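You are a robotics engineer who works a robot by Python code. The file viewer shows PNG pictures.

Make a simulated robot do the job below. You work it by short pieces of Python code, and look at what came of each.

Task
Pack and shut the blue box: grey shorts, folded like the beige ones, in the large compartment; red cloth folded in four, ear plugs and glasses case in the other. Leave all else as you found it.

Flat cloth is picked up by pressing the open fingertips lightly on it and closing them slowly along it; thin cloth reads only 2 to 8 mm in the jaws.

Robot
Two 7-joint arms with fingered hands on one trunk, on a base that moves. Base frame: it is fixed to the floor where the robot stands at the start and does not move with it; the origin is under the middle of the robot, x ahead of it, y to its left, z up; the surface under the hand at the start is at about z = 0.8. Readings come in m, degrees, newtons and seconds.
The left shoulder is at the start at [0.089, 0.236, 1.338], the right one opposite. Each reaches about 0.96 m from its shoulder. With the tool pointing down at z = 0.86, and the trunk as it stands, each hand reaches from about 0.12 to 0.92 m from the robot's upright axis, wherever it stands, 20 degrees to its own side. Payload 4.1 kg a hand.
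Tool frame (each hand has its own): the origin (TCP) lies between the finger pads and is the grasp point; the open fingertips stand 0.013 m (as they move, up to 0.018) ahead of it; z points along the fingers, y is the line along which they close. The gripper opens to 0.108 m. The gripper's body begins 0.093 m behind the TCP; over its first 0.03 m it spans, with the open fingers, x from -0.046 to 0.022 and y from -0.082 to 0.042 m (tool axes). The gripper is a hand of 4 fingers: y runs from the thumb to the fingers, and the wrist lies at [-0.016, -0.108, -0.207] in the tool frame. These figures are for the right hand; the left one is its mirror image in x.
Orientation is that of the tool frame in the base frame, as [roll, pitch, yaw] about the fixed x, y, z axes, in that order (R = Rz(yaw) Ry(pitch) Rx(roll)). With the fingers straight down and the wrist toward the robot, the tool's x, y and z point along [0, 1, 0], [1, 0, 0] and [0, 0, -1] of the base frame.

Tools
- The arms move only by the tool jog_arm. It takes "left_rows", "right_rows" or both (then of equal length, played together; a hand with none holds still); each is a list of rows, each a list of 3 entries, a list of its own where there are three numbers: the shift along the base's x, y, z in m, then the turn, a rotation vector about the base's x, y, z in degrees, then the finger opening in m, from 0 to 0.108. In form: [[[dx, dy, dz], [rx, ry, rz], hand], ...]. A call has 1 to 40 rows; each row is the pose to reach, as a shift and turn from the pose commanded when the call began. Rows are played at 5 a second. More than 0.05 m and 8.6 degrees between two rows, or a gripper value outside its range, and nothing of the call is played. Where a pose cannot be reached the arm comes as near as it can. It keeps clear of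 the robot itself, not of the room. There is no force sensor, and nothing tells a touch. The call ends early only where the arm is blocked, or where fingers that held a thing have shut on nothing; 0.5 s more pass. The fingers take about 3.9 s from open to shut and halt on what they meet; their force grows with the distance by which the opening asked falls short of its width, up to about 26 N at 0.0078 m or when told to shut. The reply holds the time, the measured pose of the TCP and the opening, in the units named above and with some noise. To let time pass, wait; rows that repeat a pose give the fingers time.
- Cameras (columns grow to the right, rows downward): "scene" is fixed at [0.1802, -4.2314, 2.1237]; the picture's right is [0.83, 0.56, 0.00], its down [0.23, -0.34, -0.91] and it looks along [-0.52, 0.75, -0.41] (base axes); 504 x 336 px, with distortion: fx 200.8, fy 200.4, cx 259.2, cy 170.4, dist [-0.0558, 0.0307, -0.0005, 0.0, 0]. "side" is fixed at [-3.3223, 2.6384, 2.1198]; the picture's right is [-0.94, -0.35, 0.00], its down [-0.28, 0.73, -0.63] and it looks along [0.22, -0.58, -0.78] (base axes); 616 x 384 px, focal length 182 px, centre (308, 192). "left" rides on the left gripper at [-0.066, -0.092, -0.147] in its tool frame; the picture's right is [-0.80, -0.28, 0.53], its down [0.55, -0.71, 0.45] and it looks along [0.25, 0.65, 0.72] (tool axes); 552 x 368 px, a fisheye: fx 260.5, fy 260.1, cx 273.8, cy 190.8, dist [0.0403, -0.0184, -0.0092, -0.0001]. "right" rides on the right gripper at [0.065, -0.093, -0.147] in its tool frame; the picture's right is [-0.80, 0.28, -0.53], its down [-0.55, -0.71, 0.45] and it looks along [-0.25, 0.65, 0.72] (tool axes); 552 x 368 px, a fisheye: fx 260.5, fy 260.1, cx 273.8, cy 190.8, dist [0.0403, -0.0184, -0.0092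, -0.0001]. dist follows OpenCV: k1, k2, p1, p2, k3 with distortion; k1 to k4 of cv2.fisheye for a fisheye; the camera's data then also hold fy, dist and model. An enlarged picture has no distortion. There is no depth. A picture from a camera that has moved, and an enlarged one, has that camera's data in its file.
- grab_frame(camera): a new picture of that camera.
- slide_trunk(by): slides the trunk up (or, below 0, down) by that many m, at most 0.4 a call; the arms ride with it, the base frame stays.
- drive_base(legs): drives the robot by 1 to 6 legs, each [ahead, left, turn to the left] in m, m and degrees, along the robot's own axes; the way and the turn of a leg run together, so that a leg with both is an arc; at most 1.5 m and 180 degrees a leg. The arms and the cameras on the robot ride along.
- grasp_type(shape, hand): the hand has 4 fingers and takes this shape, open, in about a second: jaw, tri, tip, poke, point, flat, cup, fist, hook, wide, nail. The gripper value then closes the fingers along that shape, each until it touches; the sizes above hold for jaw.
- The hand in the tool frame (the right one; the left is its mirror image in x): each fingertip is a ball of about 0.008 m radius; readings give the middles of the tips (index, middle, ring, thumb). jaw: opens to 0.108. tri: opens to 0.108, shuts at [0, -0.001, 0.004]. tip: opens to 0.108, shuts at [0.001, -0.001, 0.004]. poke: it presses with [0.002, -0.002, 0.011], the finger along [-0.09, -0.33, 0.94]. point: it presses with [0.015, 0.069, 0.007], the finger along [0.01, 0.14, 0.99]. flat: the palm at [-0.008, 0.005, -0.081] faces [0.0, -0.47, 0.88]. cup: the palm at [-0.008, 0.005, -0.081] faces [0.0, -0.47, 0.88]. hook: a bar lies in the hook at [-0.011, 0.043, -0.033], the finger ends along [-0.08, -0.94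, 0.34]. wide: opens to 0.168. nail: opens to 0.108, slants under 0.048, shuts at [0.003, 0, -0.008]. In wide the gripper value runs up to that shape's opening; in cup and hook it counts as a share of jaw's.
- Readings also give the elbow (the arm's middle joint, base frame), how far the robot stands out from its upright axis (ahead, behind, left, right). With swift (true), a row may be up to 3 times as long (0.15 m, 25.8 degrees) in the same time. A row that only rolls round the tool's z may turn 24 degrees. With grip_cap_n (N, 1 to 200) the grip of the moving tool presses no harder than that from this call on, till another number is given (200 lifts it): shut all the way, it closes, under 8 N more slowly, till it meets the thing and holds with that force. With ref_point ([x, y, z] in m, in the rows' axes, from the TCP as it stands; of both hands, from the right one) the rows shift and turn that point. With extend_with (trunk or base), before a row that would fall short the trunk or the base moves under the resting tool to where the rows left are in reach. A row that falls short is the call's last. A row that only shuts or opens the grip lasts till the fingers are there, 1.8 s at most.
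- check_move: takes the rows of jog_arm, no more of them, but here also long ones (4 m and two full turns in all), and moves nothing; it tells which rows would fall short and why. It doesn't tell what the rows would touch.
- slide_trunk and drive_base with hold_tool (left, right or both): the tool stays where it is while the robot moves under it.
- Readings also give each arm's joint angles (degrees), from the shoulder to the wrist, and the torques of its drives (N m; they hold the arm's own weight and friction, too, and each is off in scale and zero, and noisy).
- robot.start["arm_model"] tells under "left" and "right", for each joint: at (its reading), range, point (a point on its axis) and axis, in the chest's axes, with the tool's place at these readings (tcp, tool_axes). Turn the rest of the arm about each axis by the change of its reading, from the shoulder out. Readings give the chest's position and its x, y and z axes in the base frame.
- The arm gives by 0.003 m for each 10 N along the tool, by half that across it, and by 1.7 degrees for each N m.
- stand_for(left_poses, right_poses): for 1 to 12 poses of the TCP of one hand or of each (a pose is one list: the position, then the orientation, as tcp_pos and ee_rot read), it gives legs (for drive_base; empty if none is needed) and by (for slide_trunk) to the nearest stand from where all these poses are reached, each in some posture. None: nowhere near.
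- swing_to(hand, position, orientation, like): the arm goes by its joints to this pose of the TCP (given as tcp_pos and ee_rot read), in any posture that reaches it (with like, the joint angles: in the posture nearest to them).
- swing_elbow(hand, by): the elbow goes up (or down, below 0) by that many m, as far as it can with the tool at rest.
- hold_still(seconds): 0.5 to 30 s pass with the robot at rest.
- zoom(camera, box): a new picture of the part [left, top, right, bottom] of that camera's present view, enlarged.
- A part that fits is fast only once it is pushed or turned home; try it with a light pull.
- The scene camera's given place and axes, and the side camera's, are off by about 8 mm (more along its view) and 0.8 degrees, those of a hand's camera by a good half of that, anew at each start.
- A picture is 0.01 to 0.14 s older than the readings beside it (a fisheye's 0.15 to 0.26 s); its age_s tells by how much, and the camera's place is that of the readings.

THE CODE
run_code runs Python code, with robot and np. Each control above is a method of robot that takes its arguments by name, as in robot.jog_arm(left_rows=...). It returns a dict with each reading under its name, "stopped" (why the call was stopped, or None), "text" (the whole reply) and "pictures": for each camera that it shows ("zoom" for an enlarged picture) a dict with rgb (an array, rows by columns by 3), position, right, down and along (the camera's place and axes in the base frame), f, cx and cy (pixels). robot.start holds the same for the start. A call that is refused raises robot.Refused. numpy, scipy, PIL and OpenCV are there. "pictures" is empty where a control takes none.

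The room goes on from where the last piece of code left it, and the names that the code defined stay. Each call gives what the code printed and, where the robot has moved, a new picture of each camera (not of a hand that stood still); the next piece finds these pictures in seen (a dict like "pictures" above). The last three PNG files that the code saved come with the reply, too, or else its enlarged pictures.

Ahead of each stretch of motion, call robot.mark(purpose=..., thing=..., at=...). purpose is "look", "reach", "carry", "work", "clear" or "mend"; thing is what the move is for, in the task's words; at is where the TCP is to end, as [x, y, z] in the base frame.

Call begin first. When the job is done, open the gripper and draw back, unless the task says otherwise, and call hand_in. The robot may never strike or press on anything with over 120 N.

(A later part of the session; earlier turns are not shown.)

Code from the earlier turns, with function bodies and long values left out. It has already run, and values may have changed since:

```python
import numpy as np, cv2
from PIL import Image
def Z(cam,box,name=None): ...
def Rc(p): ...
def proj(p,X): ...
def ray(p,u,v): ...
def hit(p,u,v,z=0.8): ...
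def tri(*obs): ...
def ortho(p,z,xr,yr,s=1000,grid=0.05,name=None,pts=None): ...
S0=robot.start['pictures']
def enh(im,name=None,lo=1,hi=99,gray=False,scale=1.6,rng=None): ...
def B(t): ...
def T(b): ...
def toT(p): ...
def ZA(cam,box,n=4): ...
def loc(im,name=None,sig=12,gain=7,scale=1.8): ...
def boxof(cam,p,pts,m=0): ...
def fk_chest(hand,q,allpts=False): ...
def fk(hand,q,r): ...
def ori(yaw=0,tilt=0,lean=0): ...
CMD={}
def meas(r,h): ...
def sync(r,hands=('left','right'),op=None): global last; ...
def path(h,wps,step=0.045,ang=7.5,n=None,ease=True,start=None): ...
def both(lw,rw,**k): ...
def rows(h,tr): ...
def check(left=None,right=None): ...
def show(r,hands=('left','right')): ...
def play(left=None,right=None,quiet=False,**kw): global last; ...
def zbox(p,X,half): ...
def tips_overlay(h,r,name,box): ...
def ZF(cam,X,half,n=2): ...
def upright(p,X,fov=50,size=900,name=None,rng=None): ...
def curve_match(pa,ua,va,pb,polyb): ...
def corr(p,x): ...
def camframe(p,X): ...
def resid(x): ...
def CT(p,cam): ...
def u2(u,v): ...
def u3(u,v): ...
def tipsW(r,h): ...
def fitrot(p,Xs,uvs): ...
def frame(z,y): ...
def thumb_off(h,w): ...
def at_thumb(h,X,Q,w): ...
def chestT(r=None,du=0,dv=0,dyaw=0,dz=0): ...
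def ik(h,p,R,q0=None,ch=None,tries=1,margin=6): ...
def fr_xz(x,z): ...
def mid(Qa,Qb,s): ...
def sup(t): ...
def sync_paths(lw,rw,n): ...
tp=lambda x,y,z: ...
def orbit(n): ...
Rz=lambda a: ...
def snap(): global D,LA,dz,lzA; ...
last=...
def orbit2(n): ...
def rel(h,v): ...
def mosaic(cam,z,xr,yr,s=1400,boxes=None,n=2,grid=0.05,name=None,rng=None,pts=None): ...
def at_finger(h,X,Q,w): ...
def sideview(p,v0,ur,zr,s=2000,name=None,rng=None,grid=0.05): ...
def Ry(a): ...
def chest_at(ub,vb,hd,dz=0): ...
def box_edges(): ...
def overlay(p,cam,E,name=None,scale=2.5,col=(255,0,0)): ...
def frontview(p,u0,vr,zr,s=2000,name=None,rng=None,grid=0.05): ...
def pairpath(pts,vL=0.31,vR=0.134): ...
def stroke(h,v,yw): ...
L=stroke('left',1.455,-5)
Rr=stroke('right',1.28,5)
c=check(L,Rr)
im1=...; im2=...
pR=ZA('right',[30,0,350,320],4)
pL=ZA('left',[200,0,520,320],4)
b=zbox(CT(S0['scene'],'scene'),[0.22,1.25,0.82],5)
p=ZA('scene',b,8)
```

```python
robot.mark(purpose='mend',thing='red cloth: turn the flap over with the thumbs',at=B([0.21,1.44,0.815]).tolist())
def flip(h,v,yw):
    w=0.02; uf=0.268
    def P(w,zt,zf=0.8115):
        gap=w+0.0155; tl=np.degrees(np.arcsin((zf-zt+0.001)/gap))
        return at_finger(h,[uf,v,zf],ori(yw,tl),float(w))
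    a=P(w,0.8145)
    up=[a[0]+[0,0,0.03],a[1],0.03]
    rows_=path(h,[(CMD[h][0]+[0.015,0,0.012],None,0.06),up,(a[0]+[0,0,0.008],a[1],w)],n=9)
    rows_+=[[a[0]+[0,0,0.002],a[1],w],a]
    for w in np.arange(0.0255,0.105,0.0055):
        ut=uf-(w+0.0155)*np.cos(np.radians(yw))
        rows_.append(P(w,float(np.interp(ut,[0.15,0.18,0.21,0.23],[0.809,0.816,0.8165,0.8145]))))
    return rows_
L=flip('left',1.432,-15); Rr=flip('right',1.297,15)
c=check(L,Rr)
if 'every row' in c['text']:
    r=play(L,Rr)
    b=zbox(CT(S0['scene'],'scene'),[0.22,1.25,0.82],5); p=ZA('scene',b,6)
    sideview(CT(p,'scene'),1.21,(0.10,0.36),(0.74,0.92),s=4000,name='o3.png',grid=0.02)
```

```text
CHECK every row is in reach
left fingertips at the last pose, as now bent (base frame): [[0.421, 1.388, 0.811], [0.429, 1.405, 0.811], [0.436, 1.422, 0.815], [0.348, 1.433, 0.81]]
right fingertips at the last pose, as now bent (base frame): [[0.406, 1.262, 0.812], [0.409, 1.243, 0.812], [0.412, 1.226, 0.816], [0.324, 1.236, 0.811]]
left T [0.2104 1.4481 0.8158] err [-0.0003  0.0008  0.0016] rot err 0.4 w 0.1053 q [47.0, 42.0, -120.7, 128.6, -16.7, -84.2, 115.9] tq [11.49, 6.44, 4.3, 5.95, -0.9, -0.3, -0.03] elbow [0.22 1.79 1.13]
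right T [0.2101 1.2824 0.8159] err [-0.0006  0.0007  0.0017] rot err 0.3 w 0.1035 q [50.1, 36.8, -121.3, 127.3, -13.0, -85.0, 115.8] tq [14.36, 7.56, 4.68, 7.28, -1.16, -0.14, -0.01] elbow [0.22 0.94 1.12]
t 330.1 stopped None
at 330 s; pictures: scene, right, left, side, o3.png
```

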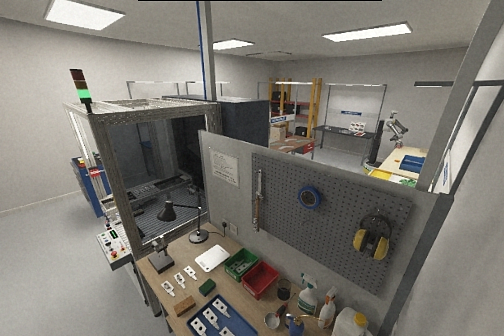

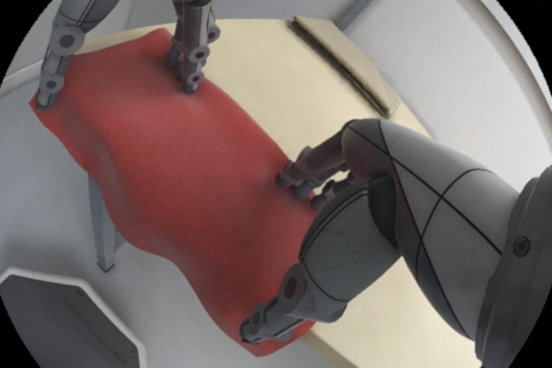

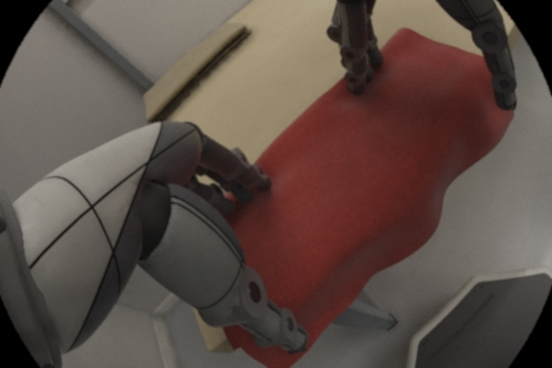

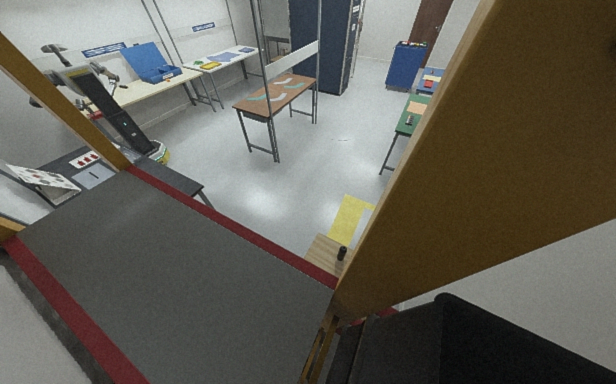

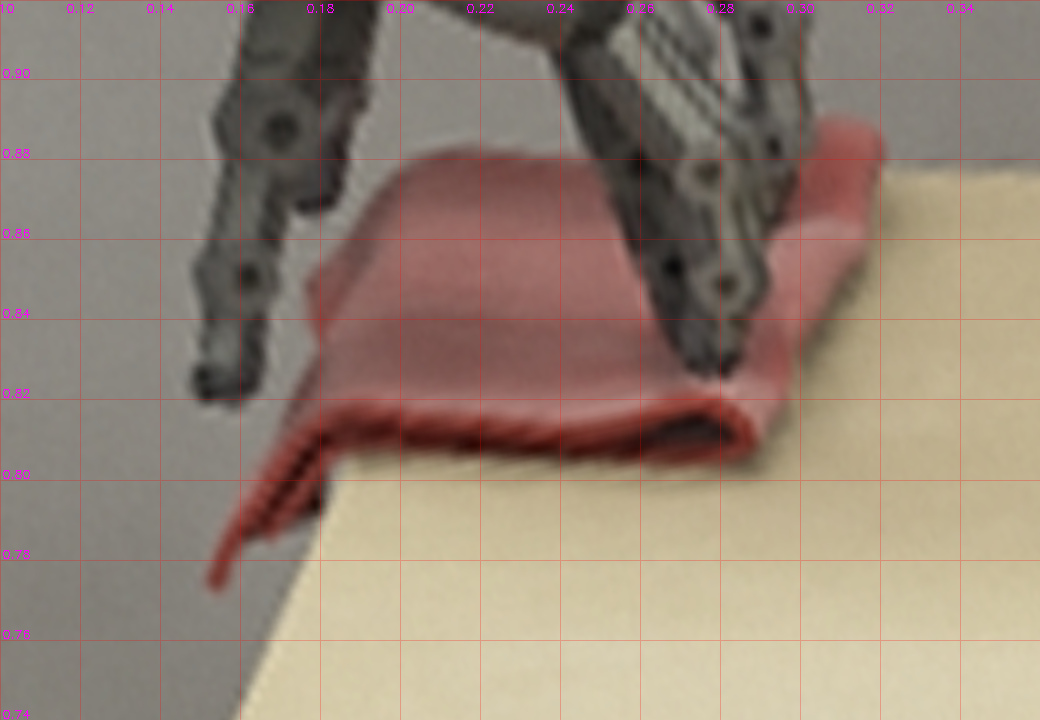

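```python
robot.mark(purpose='mend',thing='red cloth: slide the strip back from the table edge',at=B([0.35,1.44,0.82]).tolist())
def slide(h,v,yw):
    rows_=[]
    us=[0.272,0.285,0.305,0.328,0.351,0.372,0.387,0.393]
    for i,u in enumerate(us):
        w=0.1025-0.005*(i+1); tl=max(-12,-3.0*(i+1))
        rows_.append(at_finger(h,[u,v,0.8118],ori(yw,tl),w))
    return rows_
L=slide('left',1.432,-15); Rr=slide('right',1.297,15)
QR3=ori(90,0)
L2=path('left',[(L[-1][0]+[0,0.005,0.035],L[-1][1],0.062),([0.38,1.53,0.94],ori(-30,0),0.07),([0.40,1.62,1.02],ori(-40,5),0.08)],start=L[-1],n=14)
R2=path('right',[(Rr[-1][0]+[0,0,0.035],Rr[-1][1],0.062),([0.345,1.315,0.90],ori(50,-5),0.066),([0.338,1.362,0.895],QR3,0.066)],start=Rr[-1],n=14)
c=check(L+L2,Rr+R2)
if 'every row' in c['text']:
    r=play(L,Rr)
    robot.mark(purpose='reach',thing='red cloth, middle of the folded strip',at=B([0.338,1.362,0.895]).tolist())
    r=play(L2,R2)
    b=zbox(CT(S0['scene'],'scene'),[0.34,1.25,0.82],5); p=ZA('scene',b,6)
    sideview(CT(p,'scene'),1.21,(0.21,0.47),(0.76,0.92),s=4000,name='o3.png',grid=0.02)
    im1,_=mosaic('right',0.809,(0.20,0.48),(1.18,1.56),s=2400,boxes=[[100,60,400,368]],grid=0.02)
    im2,_=mosaic('left',0.809,(0.20,0.48),(1.18,1.56),s=2400,boxes=[[330,100,552,368]],grid=0.02)
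    Image.fromarray(np.hstack([im2,im1])).save('o1.png')
```

```text
CHECK every row is in reach
left fingertips at the last pose, as now bent (base frame): [[0.63, 1.509, 1.022], [0.644, 1.522, 1.022], [0.655, 1.536, 1.024], [0.56, 1.608, 1.012]]
right fingertips at the last pose, as now bent (base frame): [[0.5, 1.372, 0.891], [0.519, 1.371, 0.891], [0.537, 1.367, 0.895], [0.502, 1.253, 0.893]]
left T [0.3556 1.4422 0.8255] err [-0.0011  0.0005  0.0016] rot err 0.5 w 0.0607 q [64.0, 43.7, -111.4, 117.0, 19.2, -59.9, 104.2] tq [17.83, 6.99, 7.14, 3.99, -0.62, -0.27, -0.05] elbow [0.28 1.77 1.22]
right T [0.356  1.288  0.8258] err [-0.0007  0.0007  0.0019] rot err 0.1 w 0.0603 q [66.3, 38.2, -111.3, 114.4, 22.5, -60.1, 103.3] tq [20.88, 9.58, 6.73, 3.11, -1.1, -0.18, 0.02] elbow [0.28 0.96 1.22]
t 332.7 stopped None
left T [0.4    1.6216 1.0202] err [-0.      0.0016  0.0002] rot err 0.4 w 0.0796 q [78.5, 87.2, -116.5, 128.6, 11.8, -17.2, 74.8] tq [14.68, 6.18, 7.8, 2.95, -0.46, 0.22, 0.14] elbow [0.12 1.93 1.4 ]
right T [0.3377 1.3629 0.8957] err [-0.0003  0.0009  0.0007] rot err 0.1 w 0.0653 q [85.5, 36.6, -125.1, 110.2, 15.9, -6.7, 58.2] tq [22.88, 8.72, 7.26, 2.64, -0.55, 0.83, -0.04] elbow [0.32 1.   1.33]
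t 336.0 stopped None
at 336 s; pictures: scene, right, left, side, o3.png, o1.png
```

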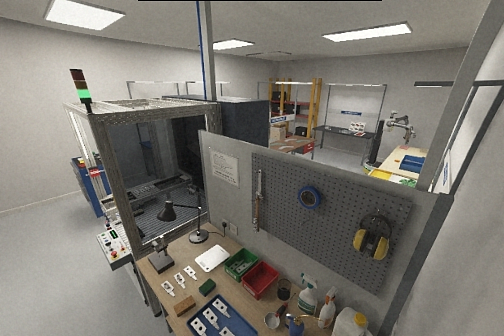

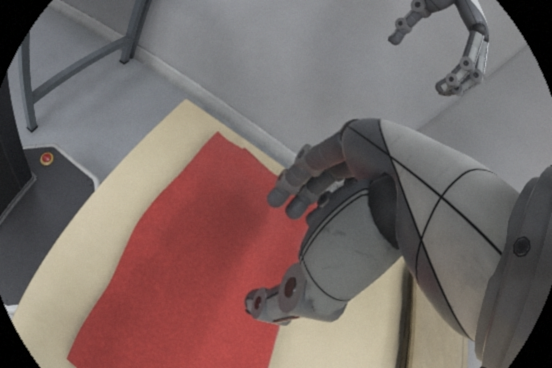

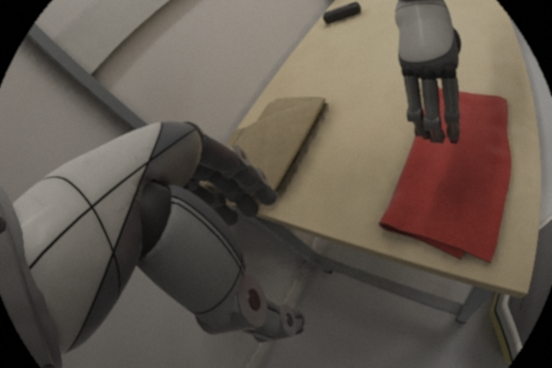

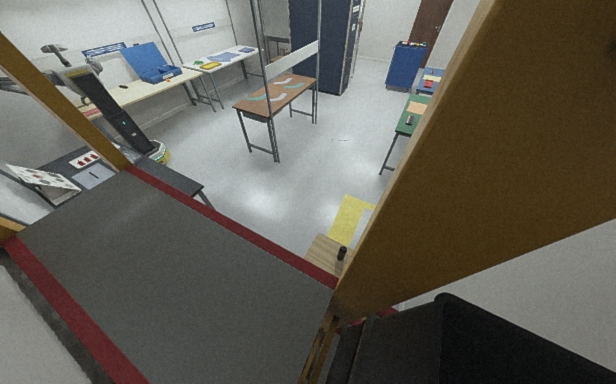

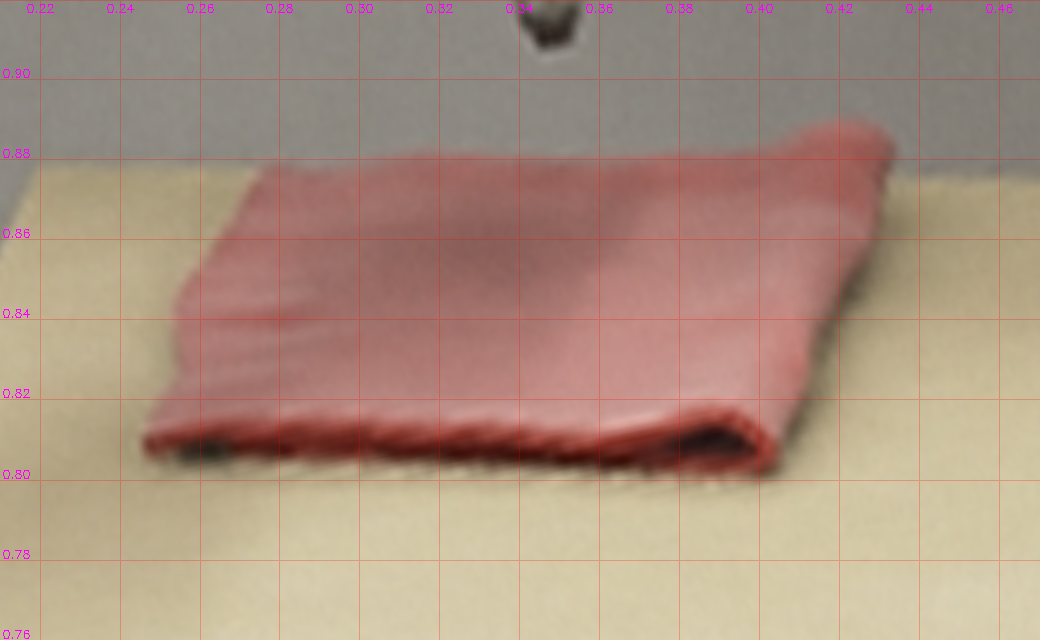

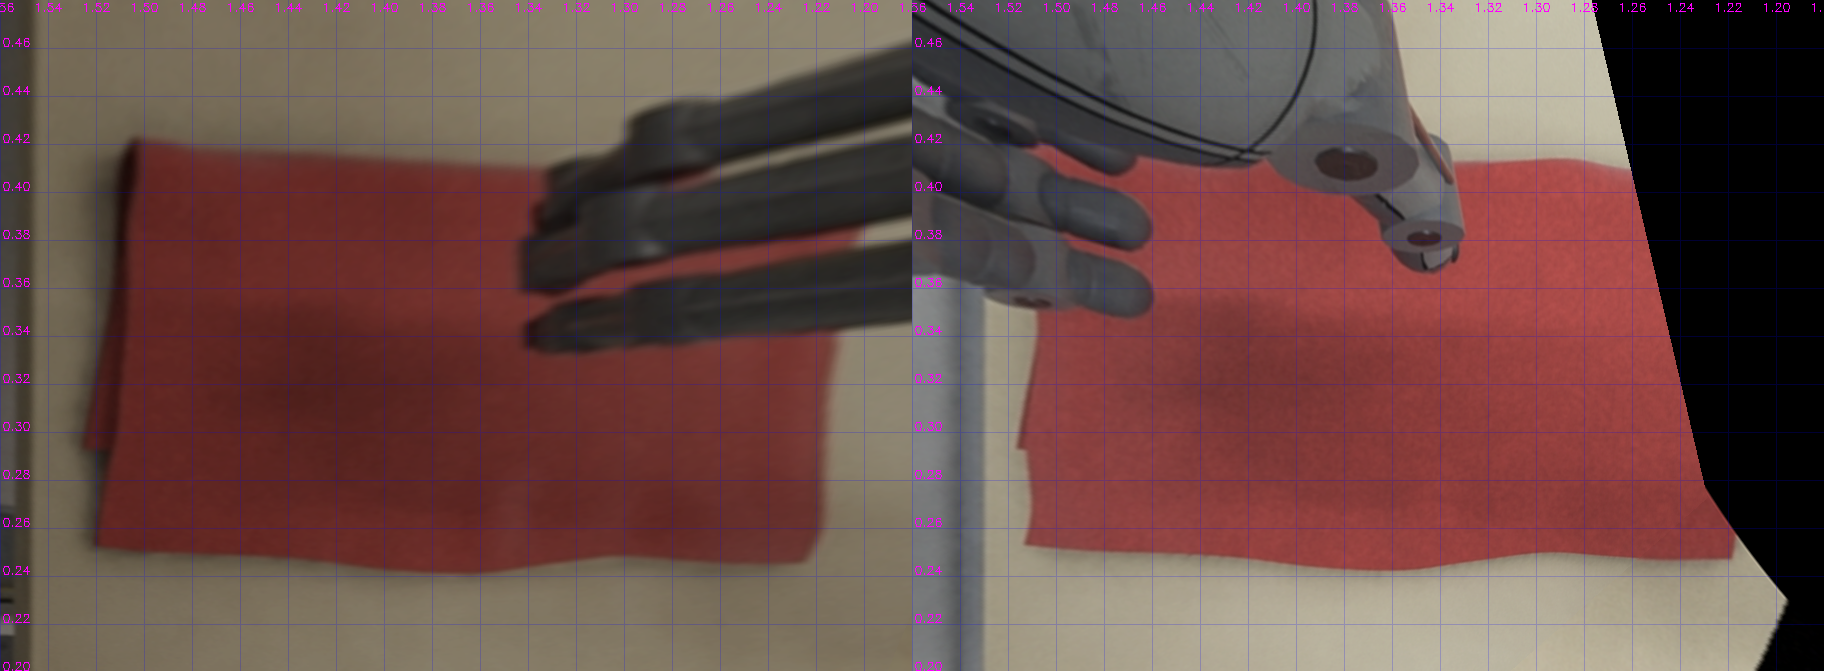

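```python
robot.mark(purpose='mend',thing='red cloth: line up the upper edge with the lower',at=B([0.30,1.485,0.813]).tolist())
def edge_pinch(h,uf,v,yw,w0=0.041,n=12):
    def P(w,zf=0.8112,zt=0.8062):
        gap=w+0.0155; tl=min(13,np.degrees(np.arcsin((zf-zt+0.001)/gap)))
        return at_finger(h,[uf,v,zf],ori(yw,tl),float(w))
    a=P(w0)
    rows_=path(h,[(a[0]+[0,0,0.06],a[1],w0),(a[0]+[0,0,0.012],a[1],w0)],n=n)
    rows_+=[[a[0]+[0,0,0.003],a[1],w0],a]
    for w in list(np.arange(w0-0.005,0.001,-0.005))+[0,0,0]: rows_.append(P(float(w)))
    return rows_
L=edge_pinch('left',0.314,1.483,-4,n=14); Rr=edge_pinch('right',0.31,1.248,4,n=14)
c=check(L,Rr)
if 'every row' in c['text']:
    r=play(L,Rr)
    L,Rr=sync_paths([([0.32,1.483,0.845],ori(-4,10),0)],[([0.312,1.248,0.845],ori(4,10),0)],3)
    r=play(L,Rr)
    b=zbox(CT(S0['scene'],'scene'),[0.34,1.25,0.82],5); p=ZA('scene',b,6)
    sideview(CT(p,'scene'),1.21,(0.21,0.47),(0.76,0.92),s=4000,name='o3.png',grid=0.02)
```

```text
CHECK every row is in reach
left fingertips at the last pose, as now bent (base frame): [[0.528, 1.419, 0.82], [0.532, 1.436, 0.82], [0.535, 1.455, 0.824], [0.44, 1.45, 0.8]]
right fingertips at the last pose, as now bent (base frame): [[0.491, 1.209, 0.819], [0.491, 1.19, 0.819], [0.49, 1.172, 0.822], [0.412, 1.2, 0.802]]
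left T [0.3044 1.4838 0.8157] err [-0.0009  0.0002  0.0024] rot err 0.3 w 0.0099 q [42.1, 46.3, -110.3, 119.5, -23.1, -82.4, 118.9] tq [11.73, 7.28, 4.53, 5.11, -0.54, -0.19, -0.12] elbow [0.19 1.82 1.12]
right T [0.3    1.2488 0.8158] err [-0.0013  0.0014  0.0025] rot err 0.3 w 0.0108 q [35.7, 41.7, -101.4, 117.6, -23.7, -81.5, 108.8] tq [12.49, 9.11, 4.37, 5.98, -0.62, 0.03, -0.01] elbow [0.14 0.9  1.08]
t 342.1 stopped None
left T [0.3201 1.4839 0.8454] err [0.0001 0.0009 0.0004] rot err 0.2 w 0.0048 q [46.4, 48.6, -108.6, 124.7, -15.5, -82.0, 116.2] tq [13.94, 7.13, 6.37, 6.14, -1.34, -0.52, -0.07] elbow [0.21 1.82 1.15]
right T [0.3113 1.2487 0.8459] err [-0.0007  0.0007  0.0009] rot err 0.3 w 0.0085 q [39.7, 43.2, -99.8, 123.2, -15.7, -83.6, 105.9] tq [14.69, 8.13, 6.17, 7.96, -1.77, -0.21, 0.05] elbow [0.16 0.9  1.1 ]
t 343.9 stopped None
at 344 s; pictures: scene, right, left, side, o3.png
```

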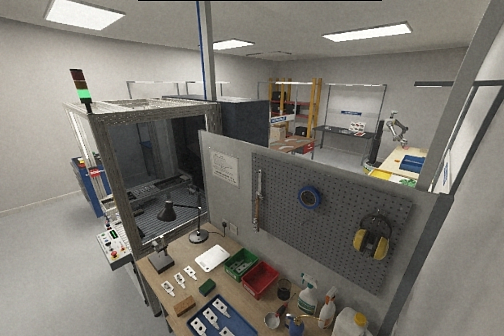

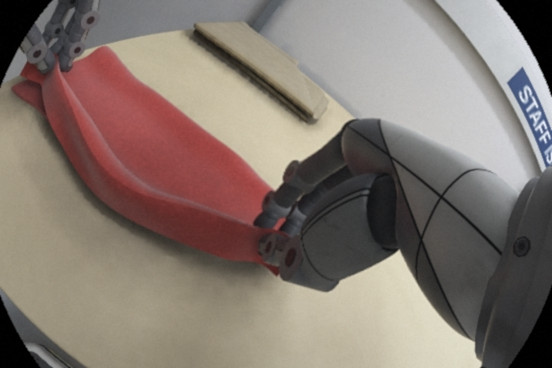

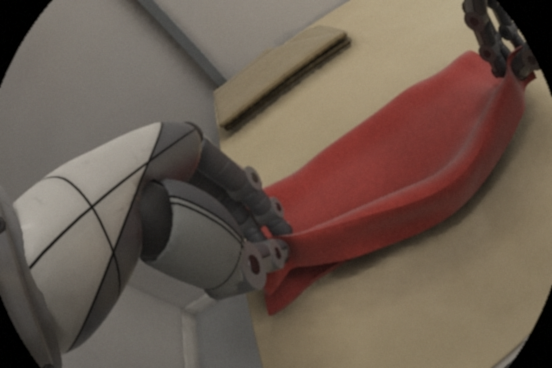

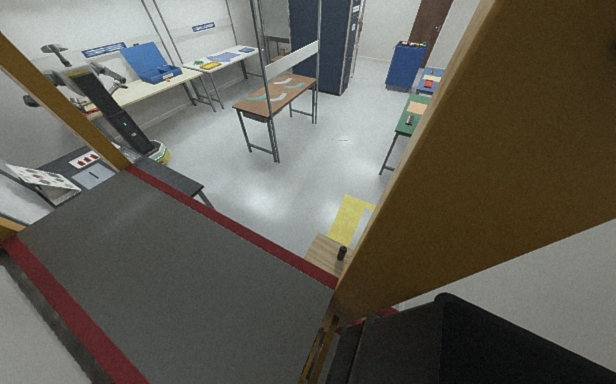

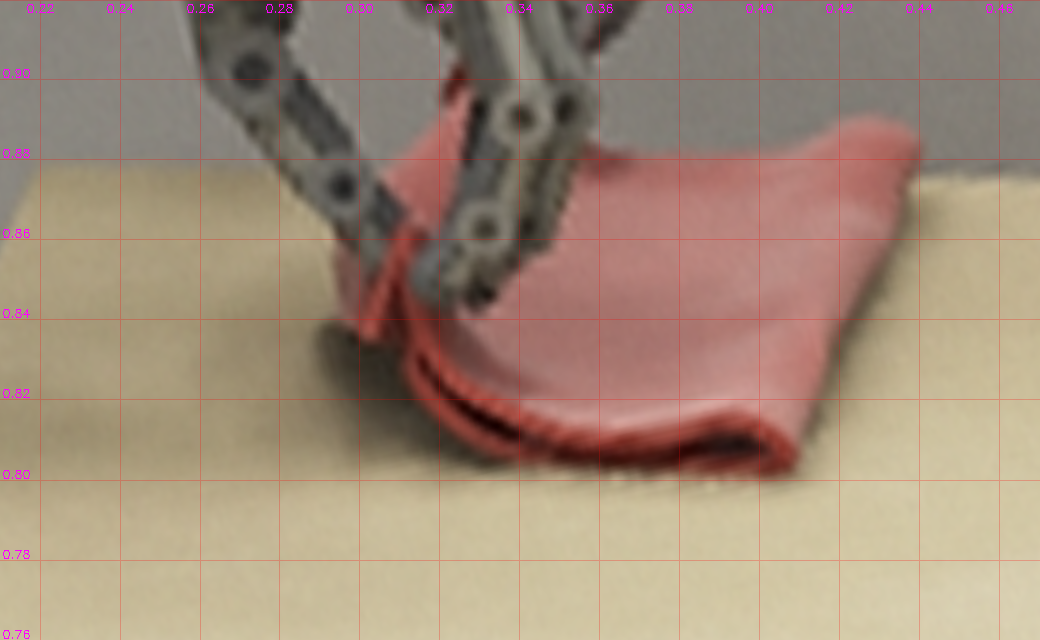

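```python
robot.mark(purpose='mend',thing='red cloth: line up the upper edge with the lower',at=B([0.345,1.481,0.828]).tolist())
lw=[([0.358,1.478,0.868],ori(-10,8),0),([0.392,1.470,0.862],ori(-14,6),0),([0.37,1.477,0.84],ori(-10,6),0),([0.348,1.481,0.83],ori(-6,7),0)]
rw=[([0.313,1.248,0.845],ori(0,10),0),([0.315,1.248,0.84],ori(-4,9),0),([0.313,1.248,0.834],ori(-2,8),0),([0.311,1.248,0.83],ori(0,8),0)]
L,Rr=sync_paths(lw,rw,8)
c=check(L,Rr)
if 'every row' in c['text']:
    r=play(L,Rr)
    b=zbox(CT(S0['scene'],'scene'),[0.34,1.25,0.82],5); p=ZA('scene',b,6)
    sideview(CT(p,'scene'),1.21,(0.21,0.50),(0.76,0.92),s=4000,name='o3.png',grid=0.02)
    im1,_=mosaic('right',0.806,(0.22,0.50),(1.18,1.56),s=2400,boxes=[[0,30,300,330]],grid=0.02)
    im2,_=mosaic('left',0.806,(0.22,0.50),(1.18,1.56),s=2400,boxes=[[240,30,552,368]],grid=0.02)
    Image.fromarray(np.hstack([im2,im1])).save('o1.png')
```

```text
CHECK every row is in reach
left fingertips at the last pose, as now bent (base frame): [[0.536, 1.416, 0.827], [0.54, 1.436, 0.828], [0.537, 1.454, 0.83], [0.524, 1.427, 0.83]]
right fingertips at the last pose, as now bent (base frame): [[0.476, 1.211, 0.828], [0.476, 1.191, 0.828], [0.465, 1.174, 0.832], [0.459, 1.204, 0.831]]
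left T [0.3487 1.4819 0.8305] err [0.0007 0.0009 0.0005] rot err 0.1 w 0.0021 q [49.1, 48.4, -107.6, 119.9, -10.3, -74.3, 114.8] tq [14.79, 6.83, 5.3, 5.21, -0.68, -0.39, -0.06] elbow [0.22 1.82 1.16]
right T [0.3107 1.2485 0.8306] err [-0.0003  0.0005  0.0006] rot err 0.4 w 0.0085 q [38.1, 41.2, -98.1, 121.0, -13.1, -85.5, 107.3] tq [13.67, 8.29, 5.72, 6.94, -1.55, -0.29, 0.04] elbow [0.16 0.91 1.09]
t 346.1 stopped None
at 346 s; pictures: scene, right, left, side, o3.png, o1.png
```

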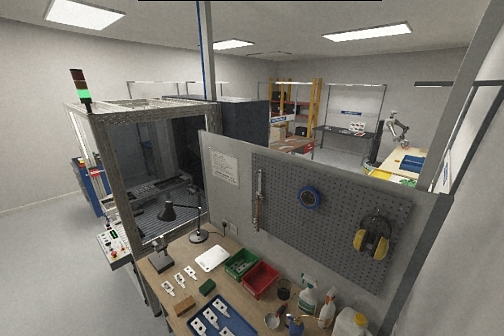

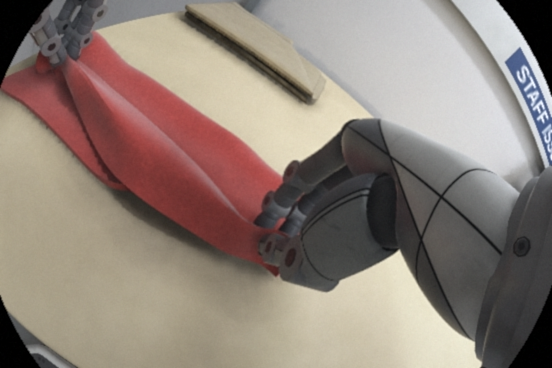

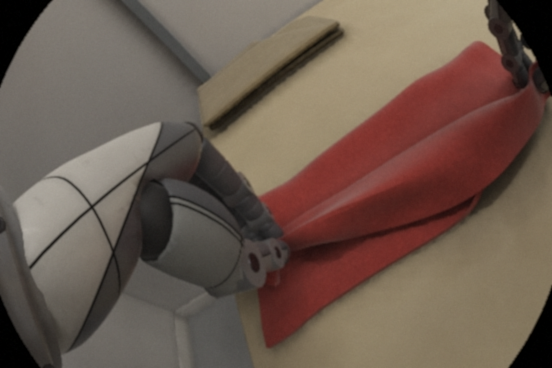

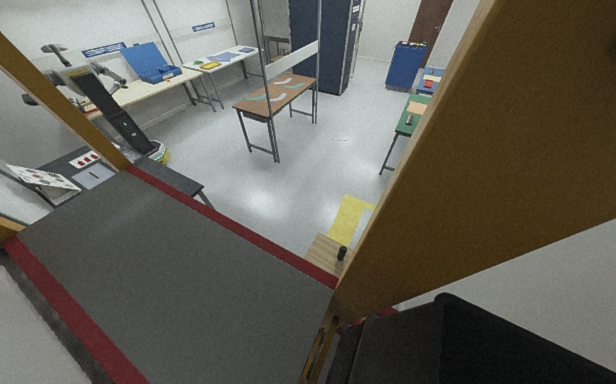

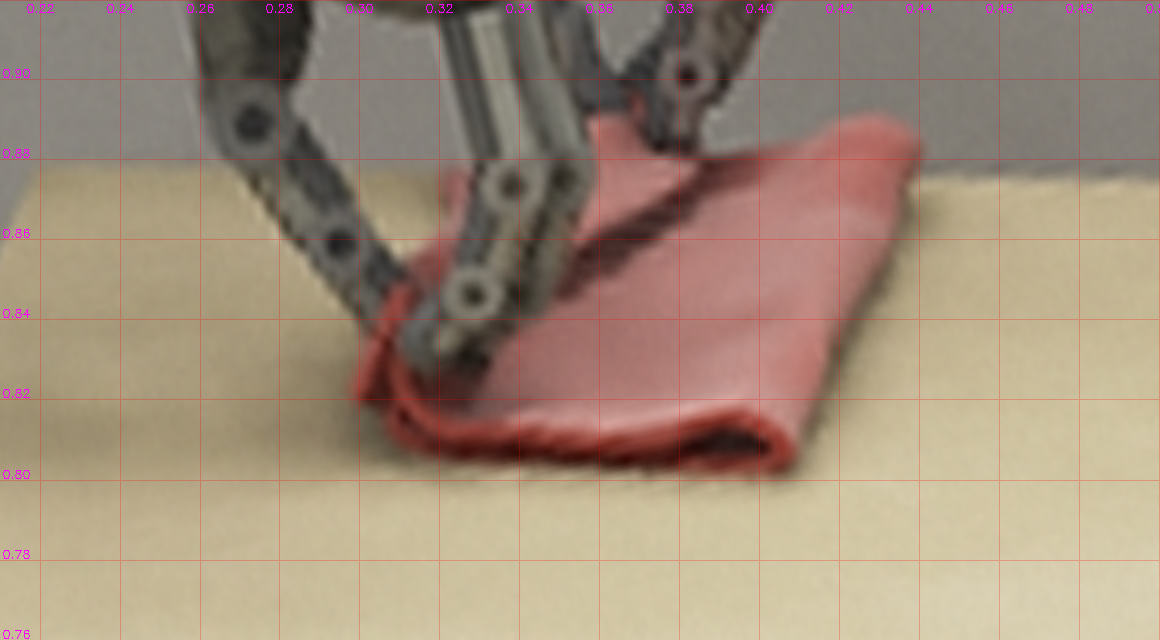

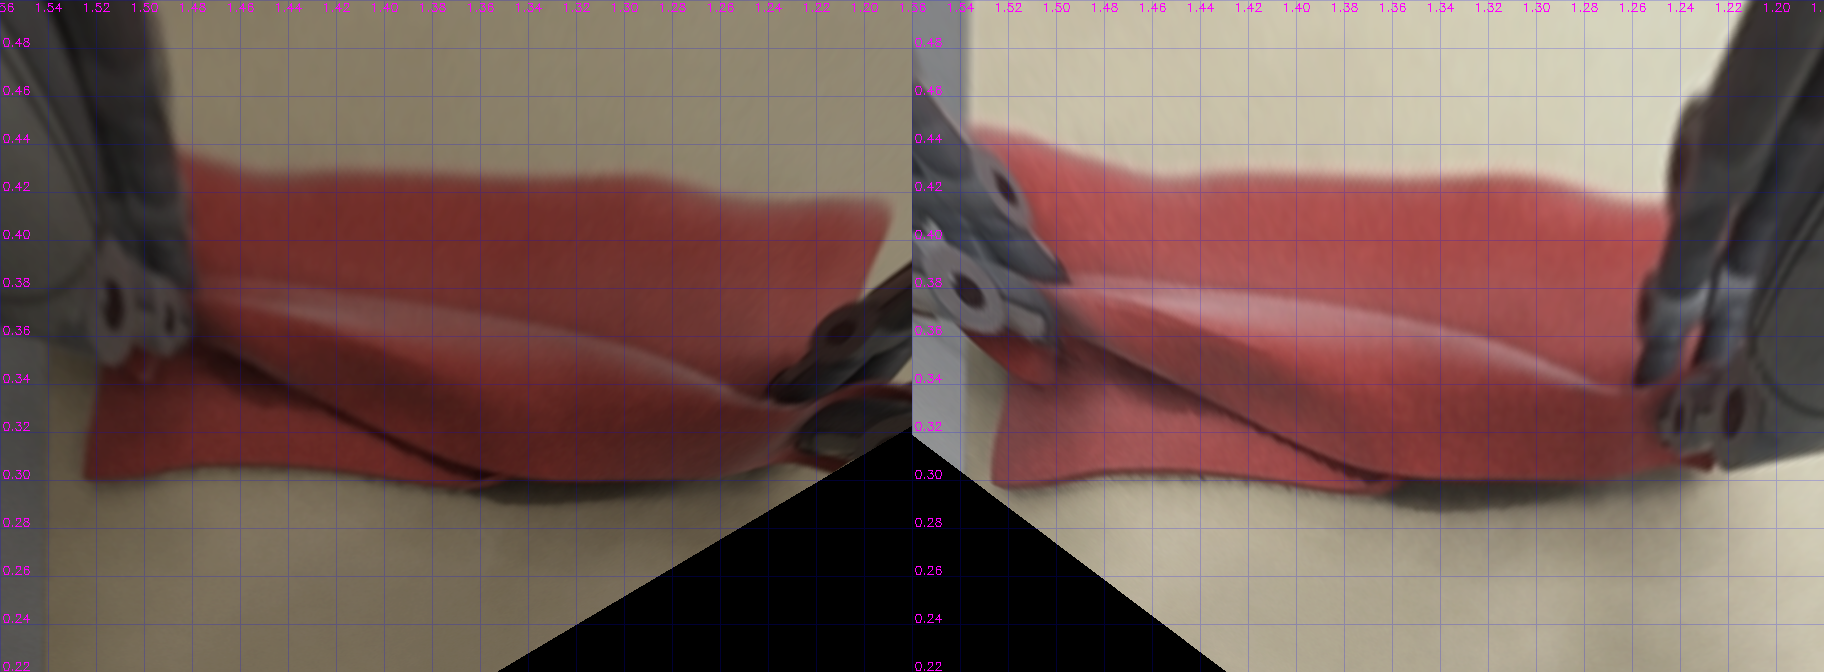

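```python
robot.mark(purpose='mend',thing='red cloth: take the upper right corner alone',at=B([0.258,1.27,0.86]).tolist())
Rr=[at_finger('right',[0.315,1.248,0.822],ori(1,6),0.0)]
for i in range(1,8):
    w=0.008+0.005*i; Rr.append(at_finger('right',[0.314,1.248,0.819],ori(2,2),w))
QR4=Ry(8)@ori(88,2)
R2=path('right',[(Rr[-1][0]+[-0.008,0,0.03],ori(8,2),0.043),([0.265,1.26,0.875],ori(55,2),0.043),([0.257,1.27,0.86],QR4,0.043)],start=Rr[-1],ang=8.2)
L=path('left',[([0.318,1.482,0.838],ori(-4,8),0)],n=5)
c=check(L+[L[-1]]*(len(Rr+R2)-5),Rr+R2)
if 'every row' in c['text']:
    r=play(L,Rr+R2)
    b=zbox(CT(S0['scene'],'scene'),[0.34,1.25,0.82],5); p=ZA('scene',b,6)
    sideview(CT(p,'scene'),1.21,(0.21,0.50),(0.76,0.92),s=4000,name='o3.png',grid=0.02)
    im1,_=mosaic('right',0.806,(0.22,0.50),(1.18,1.56),s=2400,boxes=[[180,100,420,368]],grid=0.02,pts=[T(t) for t in tipsW(last,'right')])
    im2,_=mosaic('left',0.806,(0.22,0.50),(1.18,1.56),s=2400,boxes=[[240,30,552,368]],grid=0.02)
    Image.fromarray(np.hstack([im2,im1])).save('o1.png')
```

```text
CHECK every row is in reach
left fingertips at the last pose, as now bent (base frame): [[0.511, 1.429, 0.834], [0.507, 1.442, 0.835], [0.505, 1.459, 0.838], [0.494, 1.432, 0.837]]
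right fingertips at the last pose, as now bent (base frame): [[0.402, 1.245, 0.855], [0.422, 1.245, 0.857], [0.438, 1.234, 0.865], [0.408, 1.228, 0.86]]
left T [0.318 1.483 0.838] err [0.    0.001 0.   ] rot err 0.3 w 0.0021 q [46.0, 48.4, -107.8, 124.2, -13.2, -80.8, 115.3] tq [13.71, 7.39, 6.37, 6.28, -1.36, -0.3, -0.08] elbow [0.21 1.82 1.15]
right T [0.2566 1.2704 0.8607] err [-0.0004  0.0004  0.0007] rot err 0.2 w 0.0407 q [65.5, 52.9, -120.6, 122.7, -9.4, -20.6, 55.2] tq [18.34, 10.23, 6.12, 6.02, -0.79, 0.54, 0.02] elbow [0.24 0.88 1.25]
t 350.6 stopped None
at 351 s; pictures: scene, right, left, side, o3.png, o1.png
```

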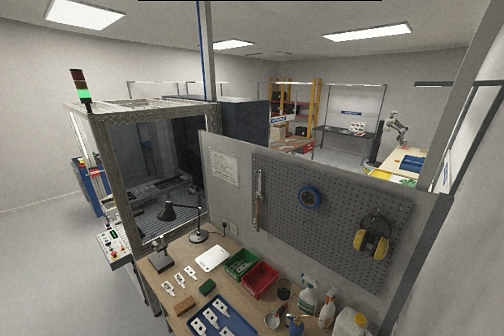

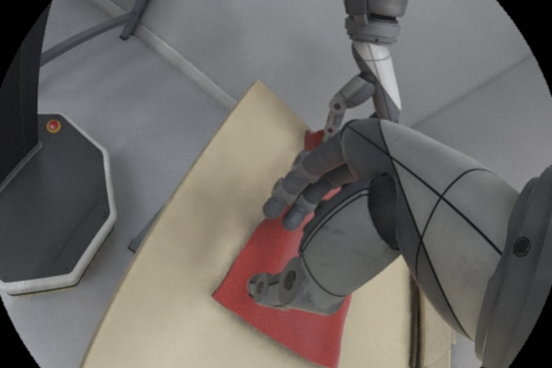

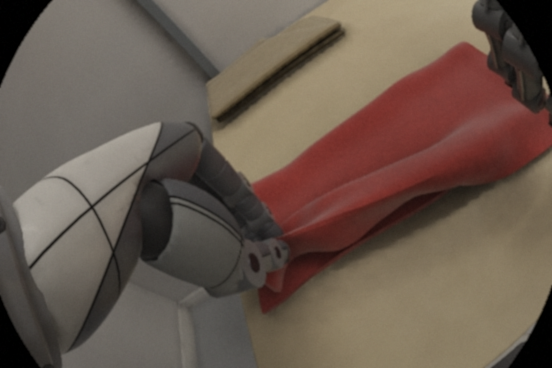

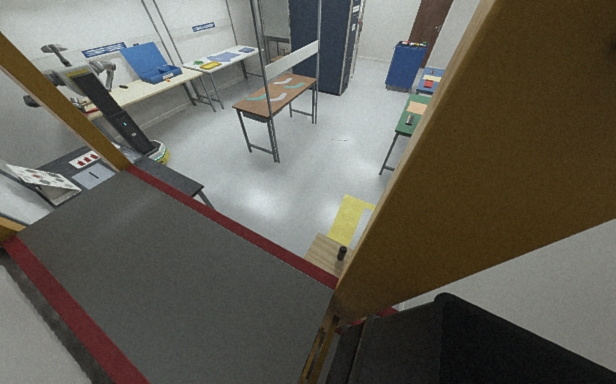

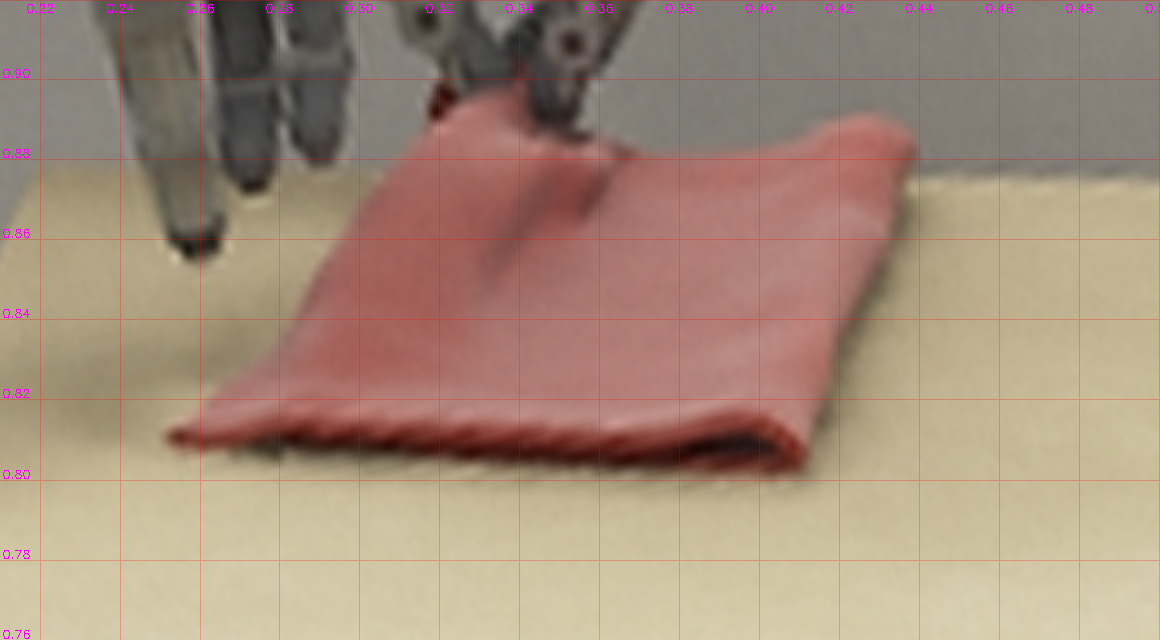

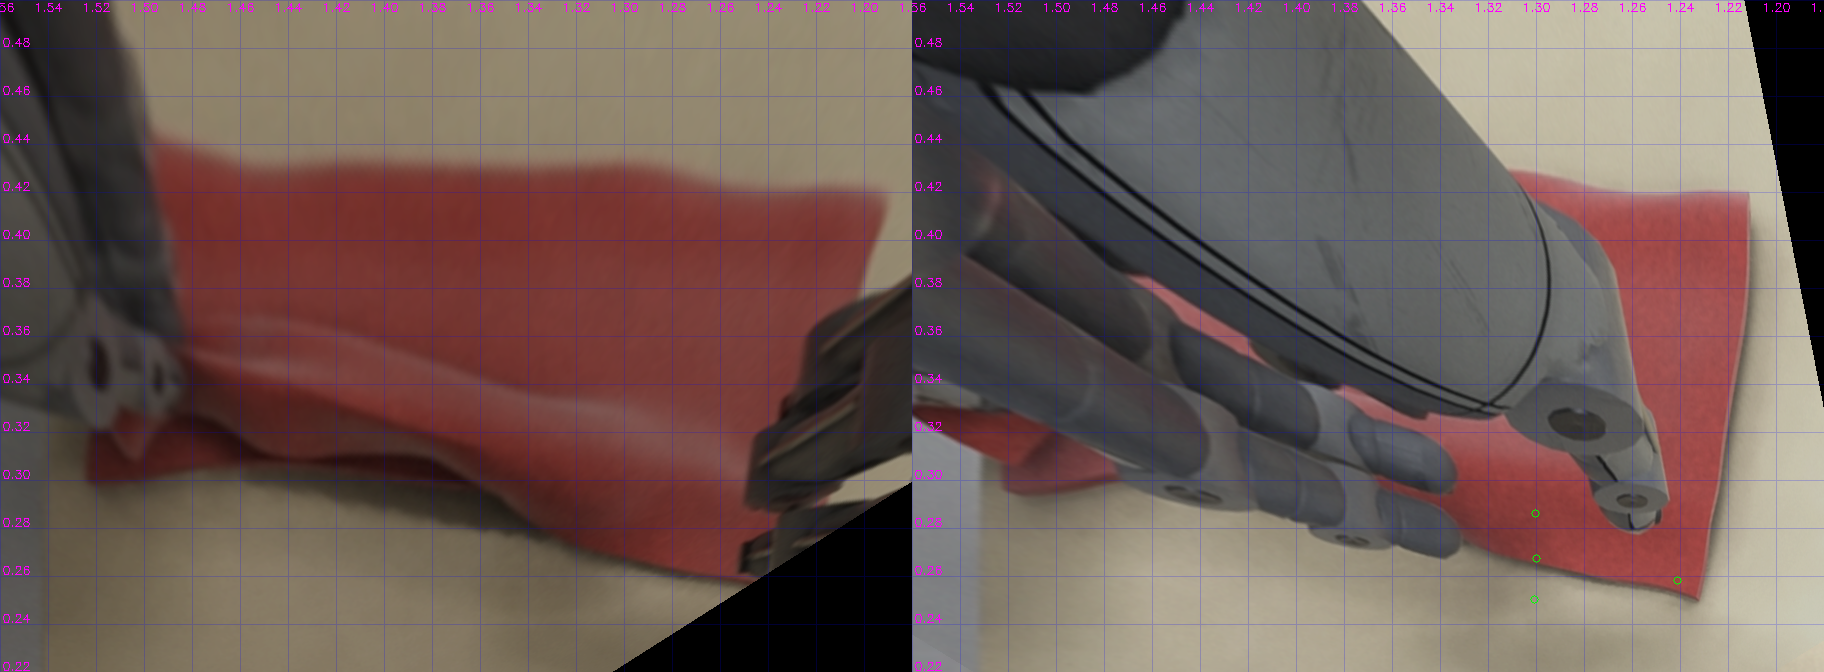

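```python
robot.mark(purpose='mend',thing='red cloth: take the upper right corner alone',at=B([0.278,1.292,0.812]).tolist())
def P4(w,zf=0.8085,zt=0.8058):
    gap=w+0.0155; tl=min(12,np.degrees(np.arcsin((zf-zt+0.001)/gap)))
    return at_finger('right',[0.279,1.301,zf],Ry(3)@ori(82,tl),float(w))
a=P4(0.043)
Rr=[[a[0]+[-0.008,0,0.028],mid(CMD['right'][1],a[1],0.6),0.043],[a[0]+[0,0,0.012],a[1],0.043],[a[0]+[0,0,0.003],a[1],0.043],a]
for w in list(np.arange(0.038,0.001,-0.005))+[0,0,0]: Rr.append(P4(w))
c=check(None,Rr)
if 'every row' in c['text']:
    r=play(None,Rr)
    L,Rr=sync_paths([([0.338,1.481,0.868],ori(-4,8),0)],[([0.298,1.292,0.865],Ry(-3)@ori(82,8),0)],4)
    r=play(L,Rr)
    b=zbox(CT(S0['scene'],'scene'),[0.34,1.25,0.82],5); p=ZA('scene',b,6)
    sideview(CT(p,'scene'),1.22,(0.21,0.50),(0.76,0.94),s=4000,name='o3.png',grid=0.02)
```

```text
CHECK every row is in reach
right fingertips at the last pose, as now bent (base frame): [[0.433, 1.28, 0.813], [0.45, 1.275, 0.814], [0.468, 1.271, 0.819], [0.428, 1.221, 0.802]]
right T [0.2774 1.2929 0.813 ] err [-0.0003  0.0005  0.0023] rot err 0.1 w 0.0129 q [47.8, 51.0, -104.0, 108.8, -11.6, -6.9, 54.5] tq [15.38, 10.44, 5.02, 4.85, -0.49, 0.39, -0.05] elbow [0.18 0.86 1.17]
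t 354.1 stopped None
left T [0.3383 1.4826 0.8679] err [ 0.0003  0.0016 -0.0001] rot err 0.3 w 0.0021 q [50.0, 50.1, -106.5, 127.2, -8.8, -80.9, 114.1] tq [14.49, 7.01, 5.87, 5.71, -1.3, -0.32, 0.02] elbow [0.22 1.83 1.17]
right T [0.298  1.2922 0.8655] err [0.     0.0002 0.0005] rot err 0.2 w 0.0106 q [66.2, 51.3, -115.8, 113.7, -0.9, -6.4, 61.8] tq [20.6, 10.05, 6.82, 5.46, -0.64, 0.75, 0.08] elbow [0.24 0.89 1.25]
t 355.5 stopped None
at 355 s; pictures: scene, right, left, side, o3.png
```

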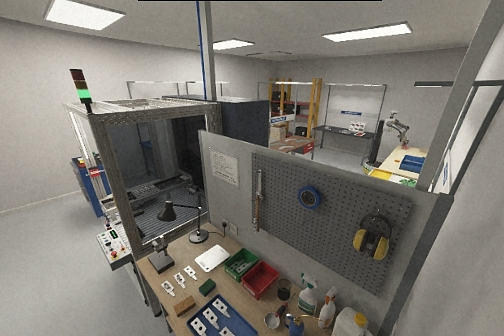

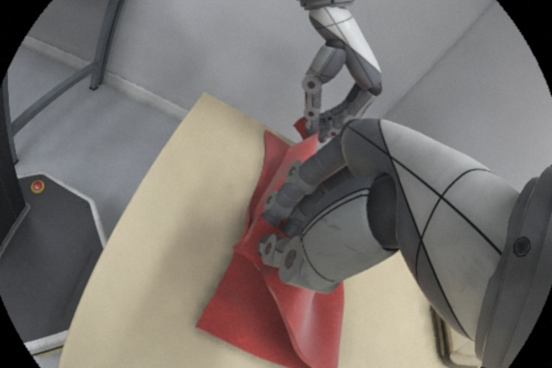

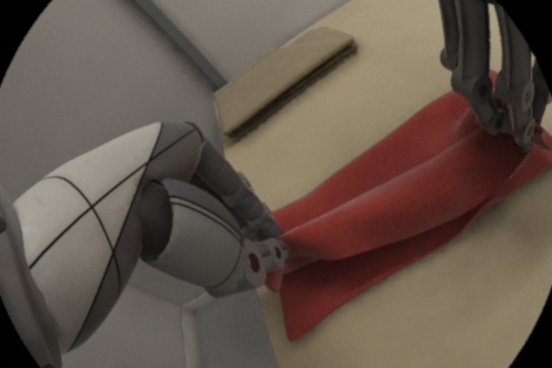

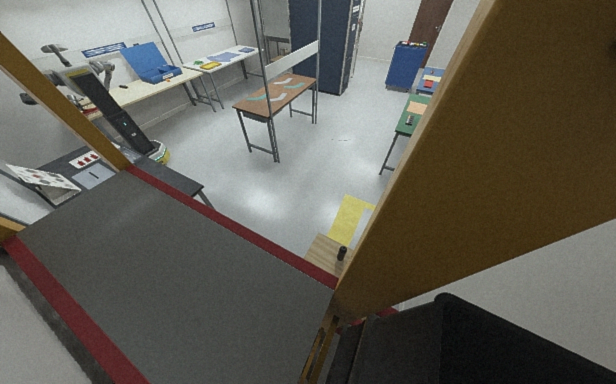

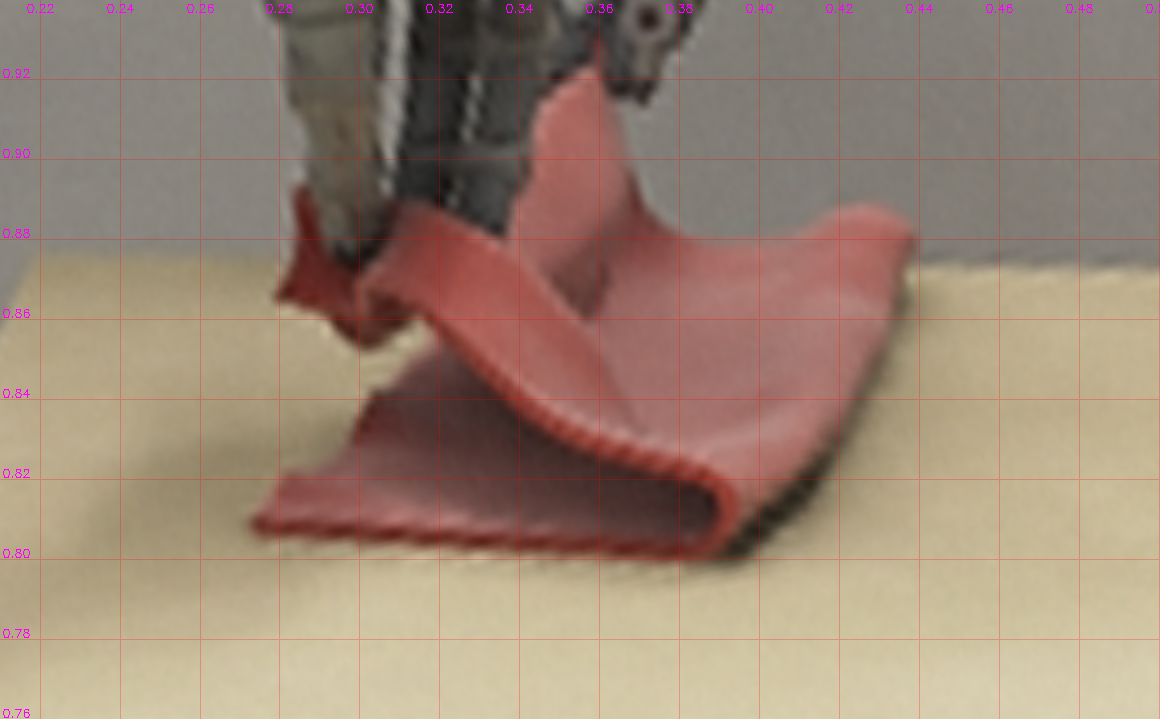

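```python
import inspect
pl=robot.grab_frame(camera='left')['pictures']['left']; pr=robot.grab_frame(camera='right')['pictures']['right']
Image.fromarray(np.hstack([pl['rgb'],pr['rgb']])).resize((1656,552),Image.BICUBIC).save('o1.png')
sc=CT(S0['scene'],'scene')
b=zbox(sc,np.array([0.36,1.36,0.85]),14)
p=ZA('scene',b,6)
sideview(CT(p,'scene'),1.22,(0.15,0.6),(0.75,1.0),s=2000,name='o2.png')
sd=CT(S0['side'],'side')
b=zbox(sd,np.array([0.36,1.36,0.83]),20)
p2=ZA('side',b,6)
Image.fromarray(p2['rgb']).save('o3.png')
```

```text
at 355 s; pictures: o1.png, o2.png, o3.png
```

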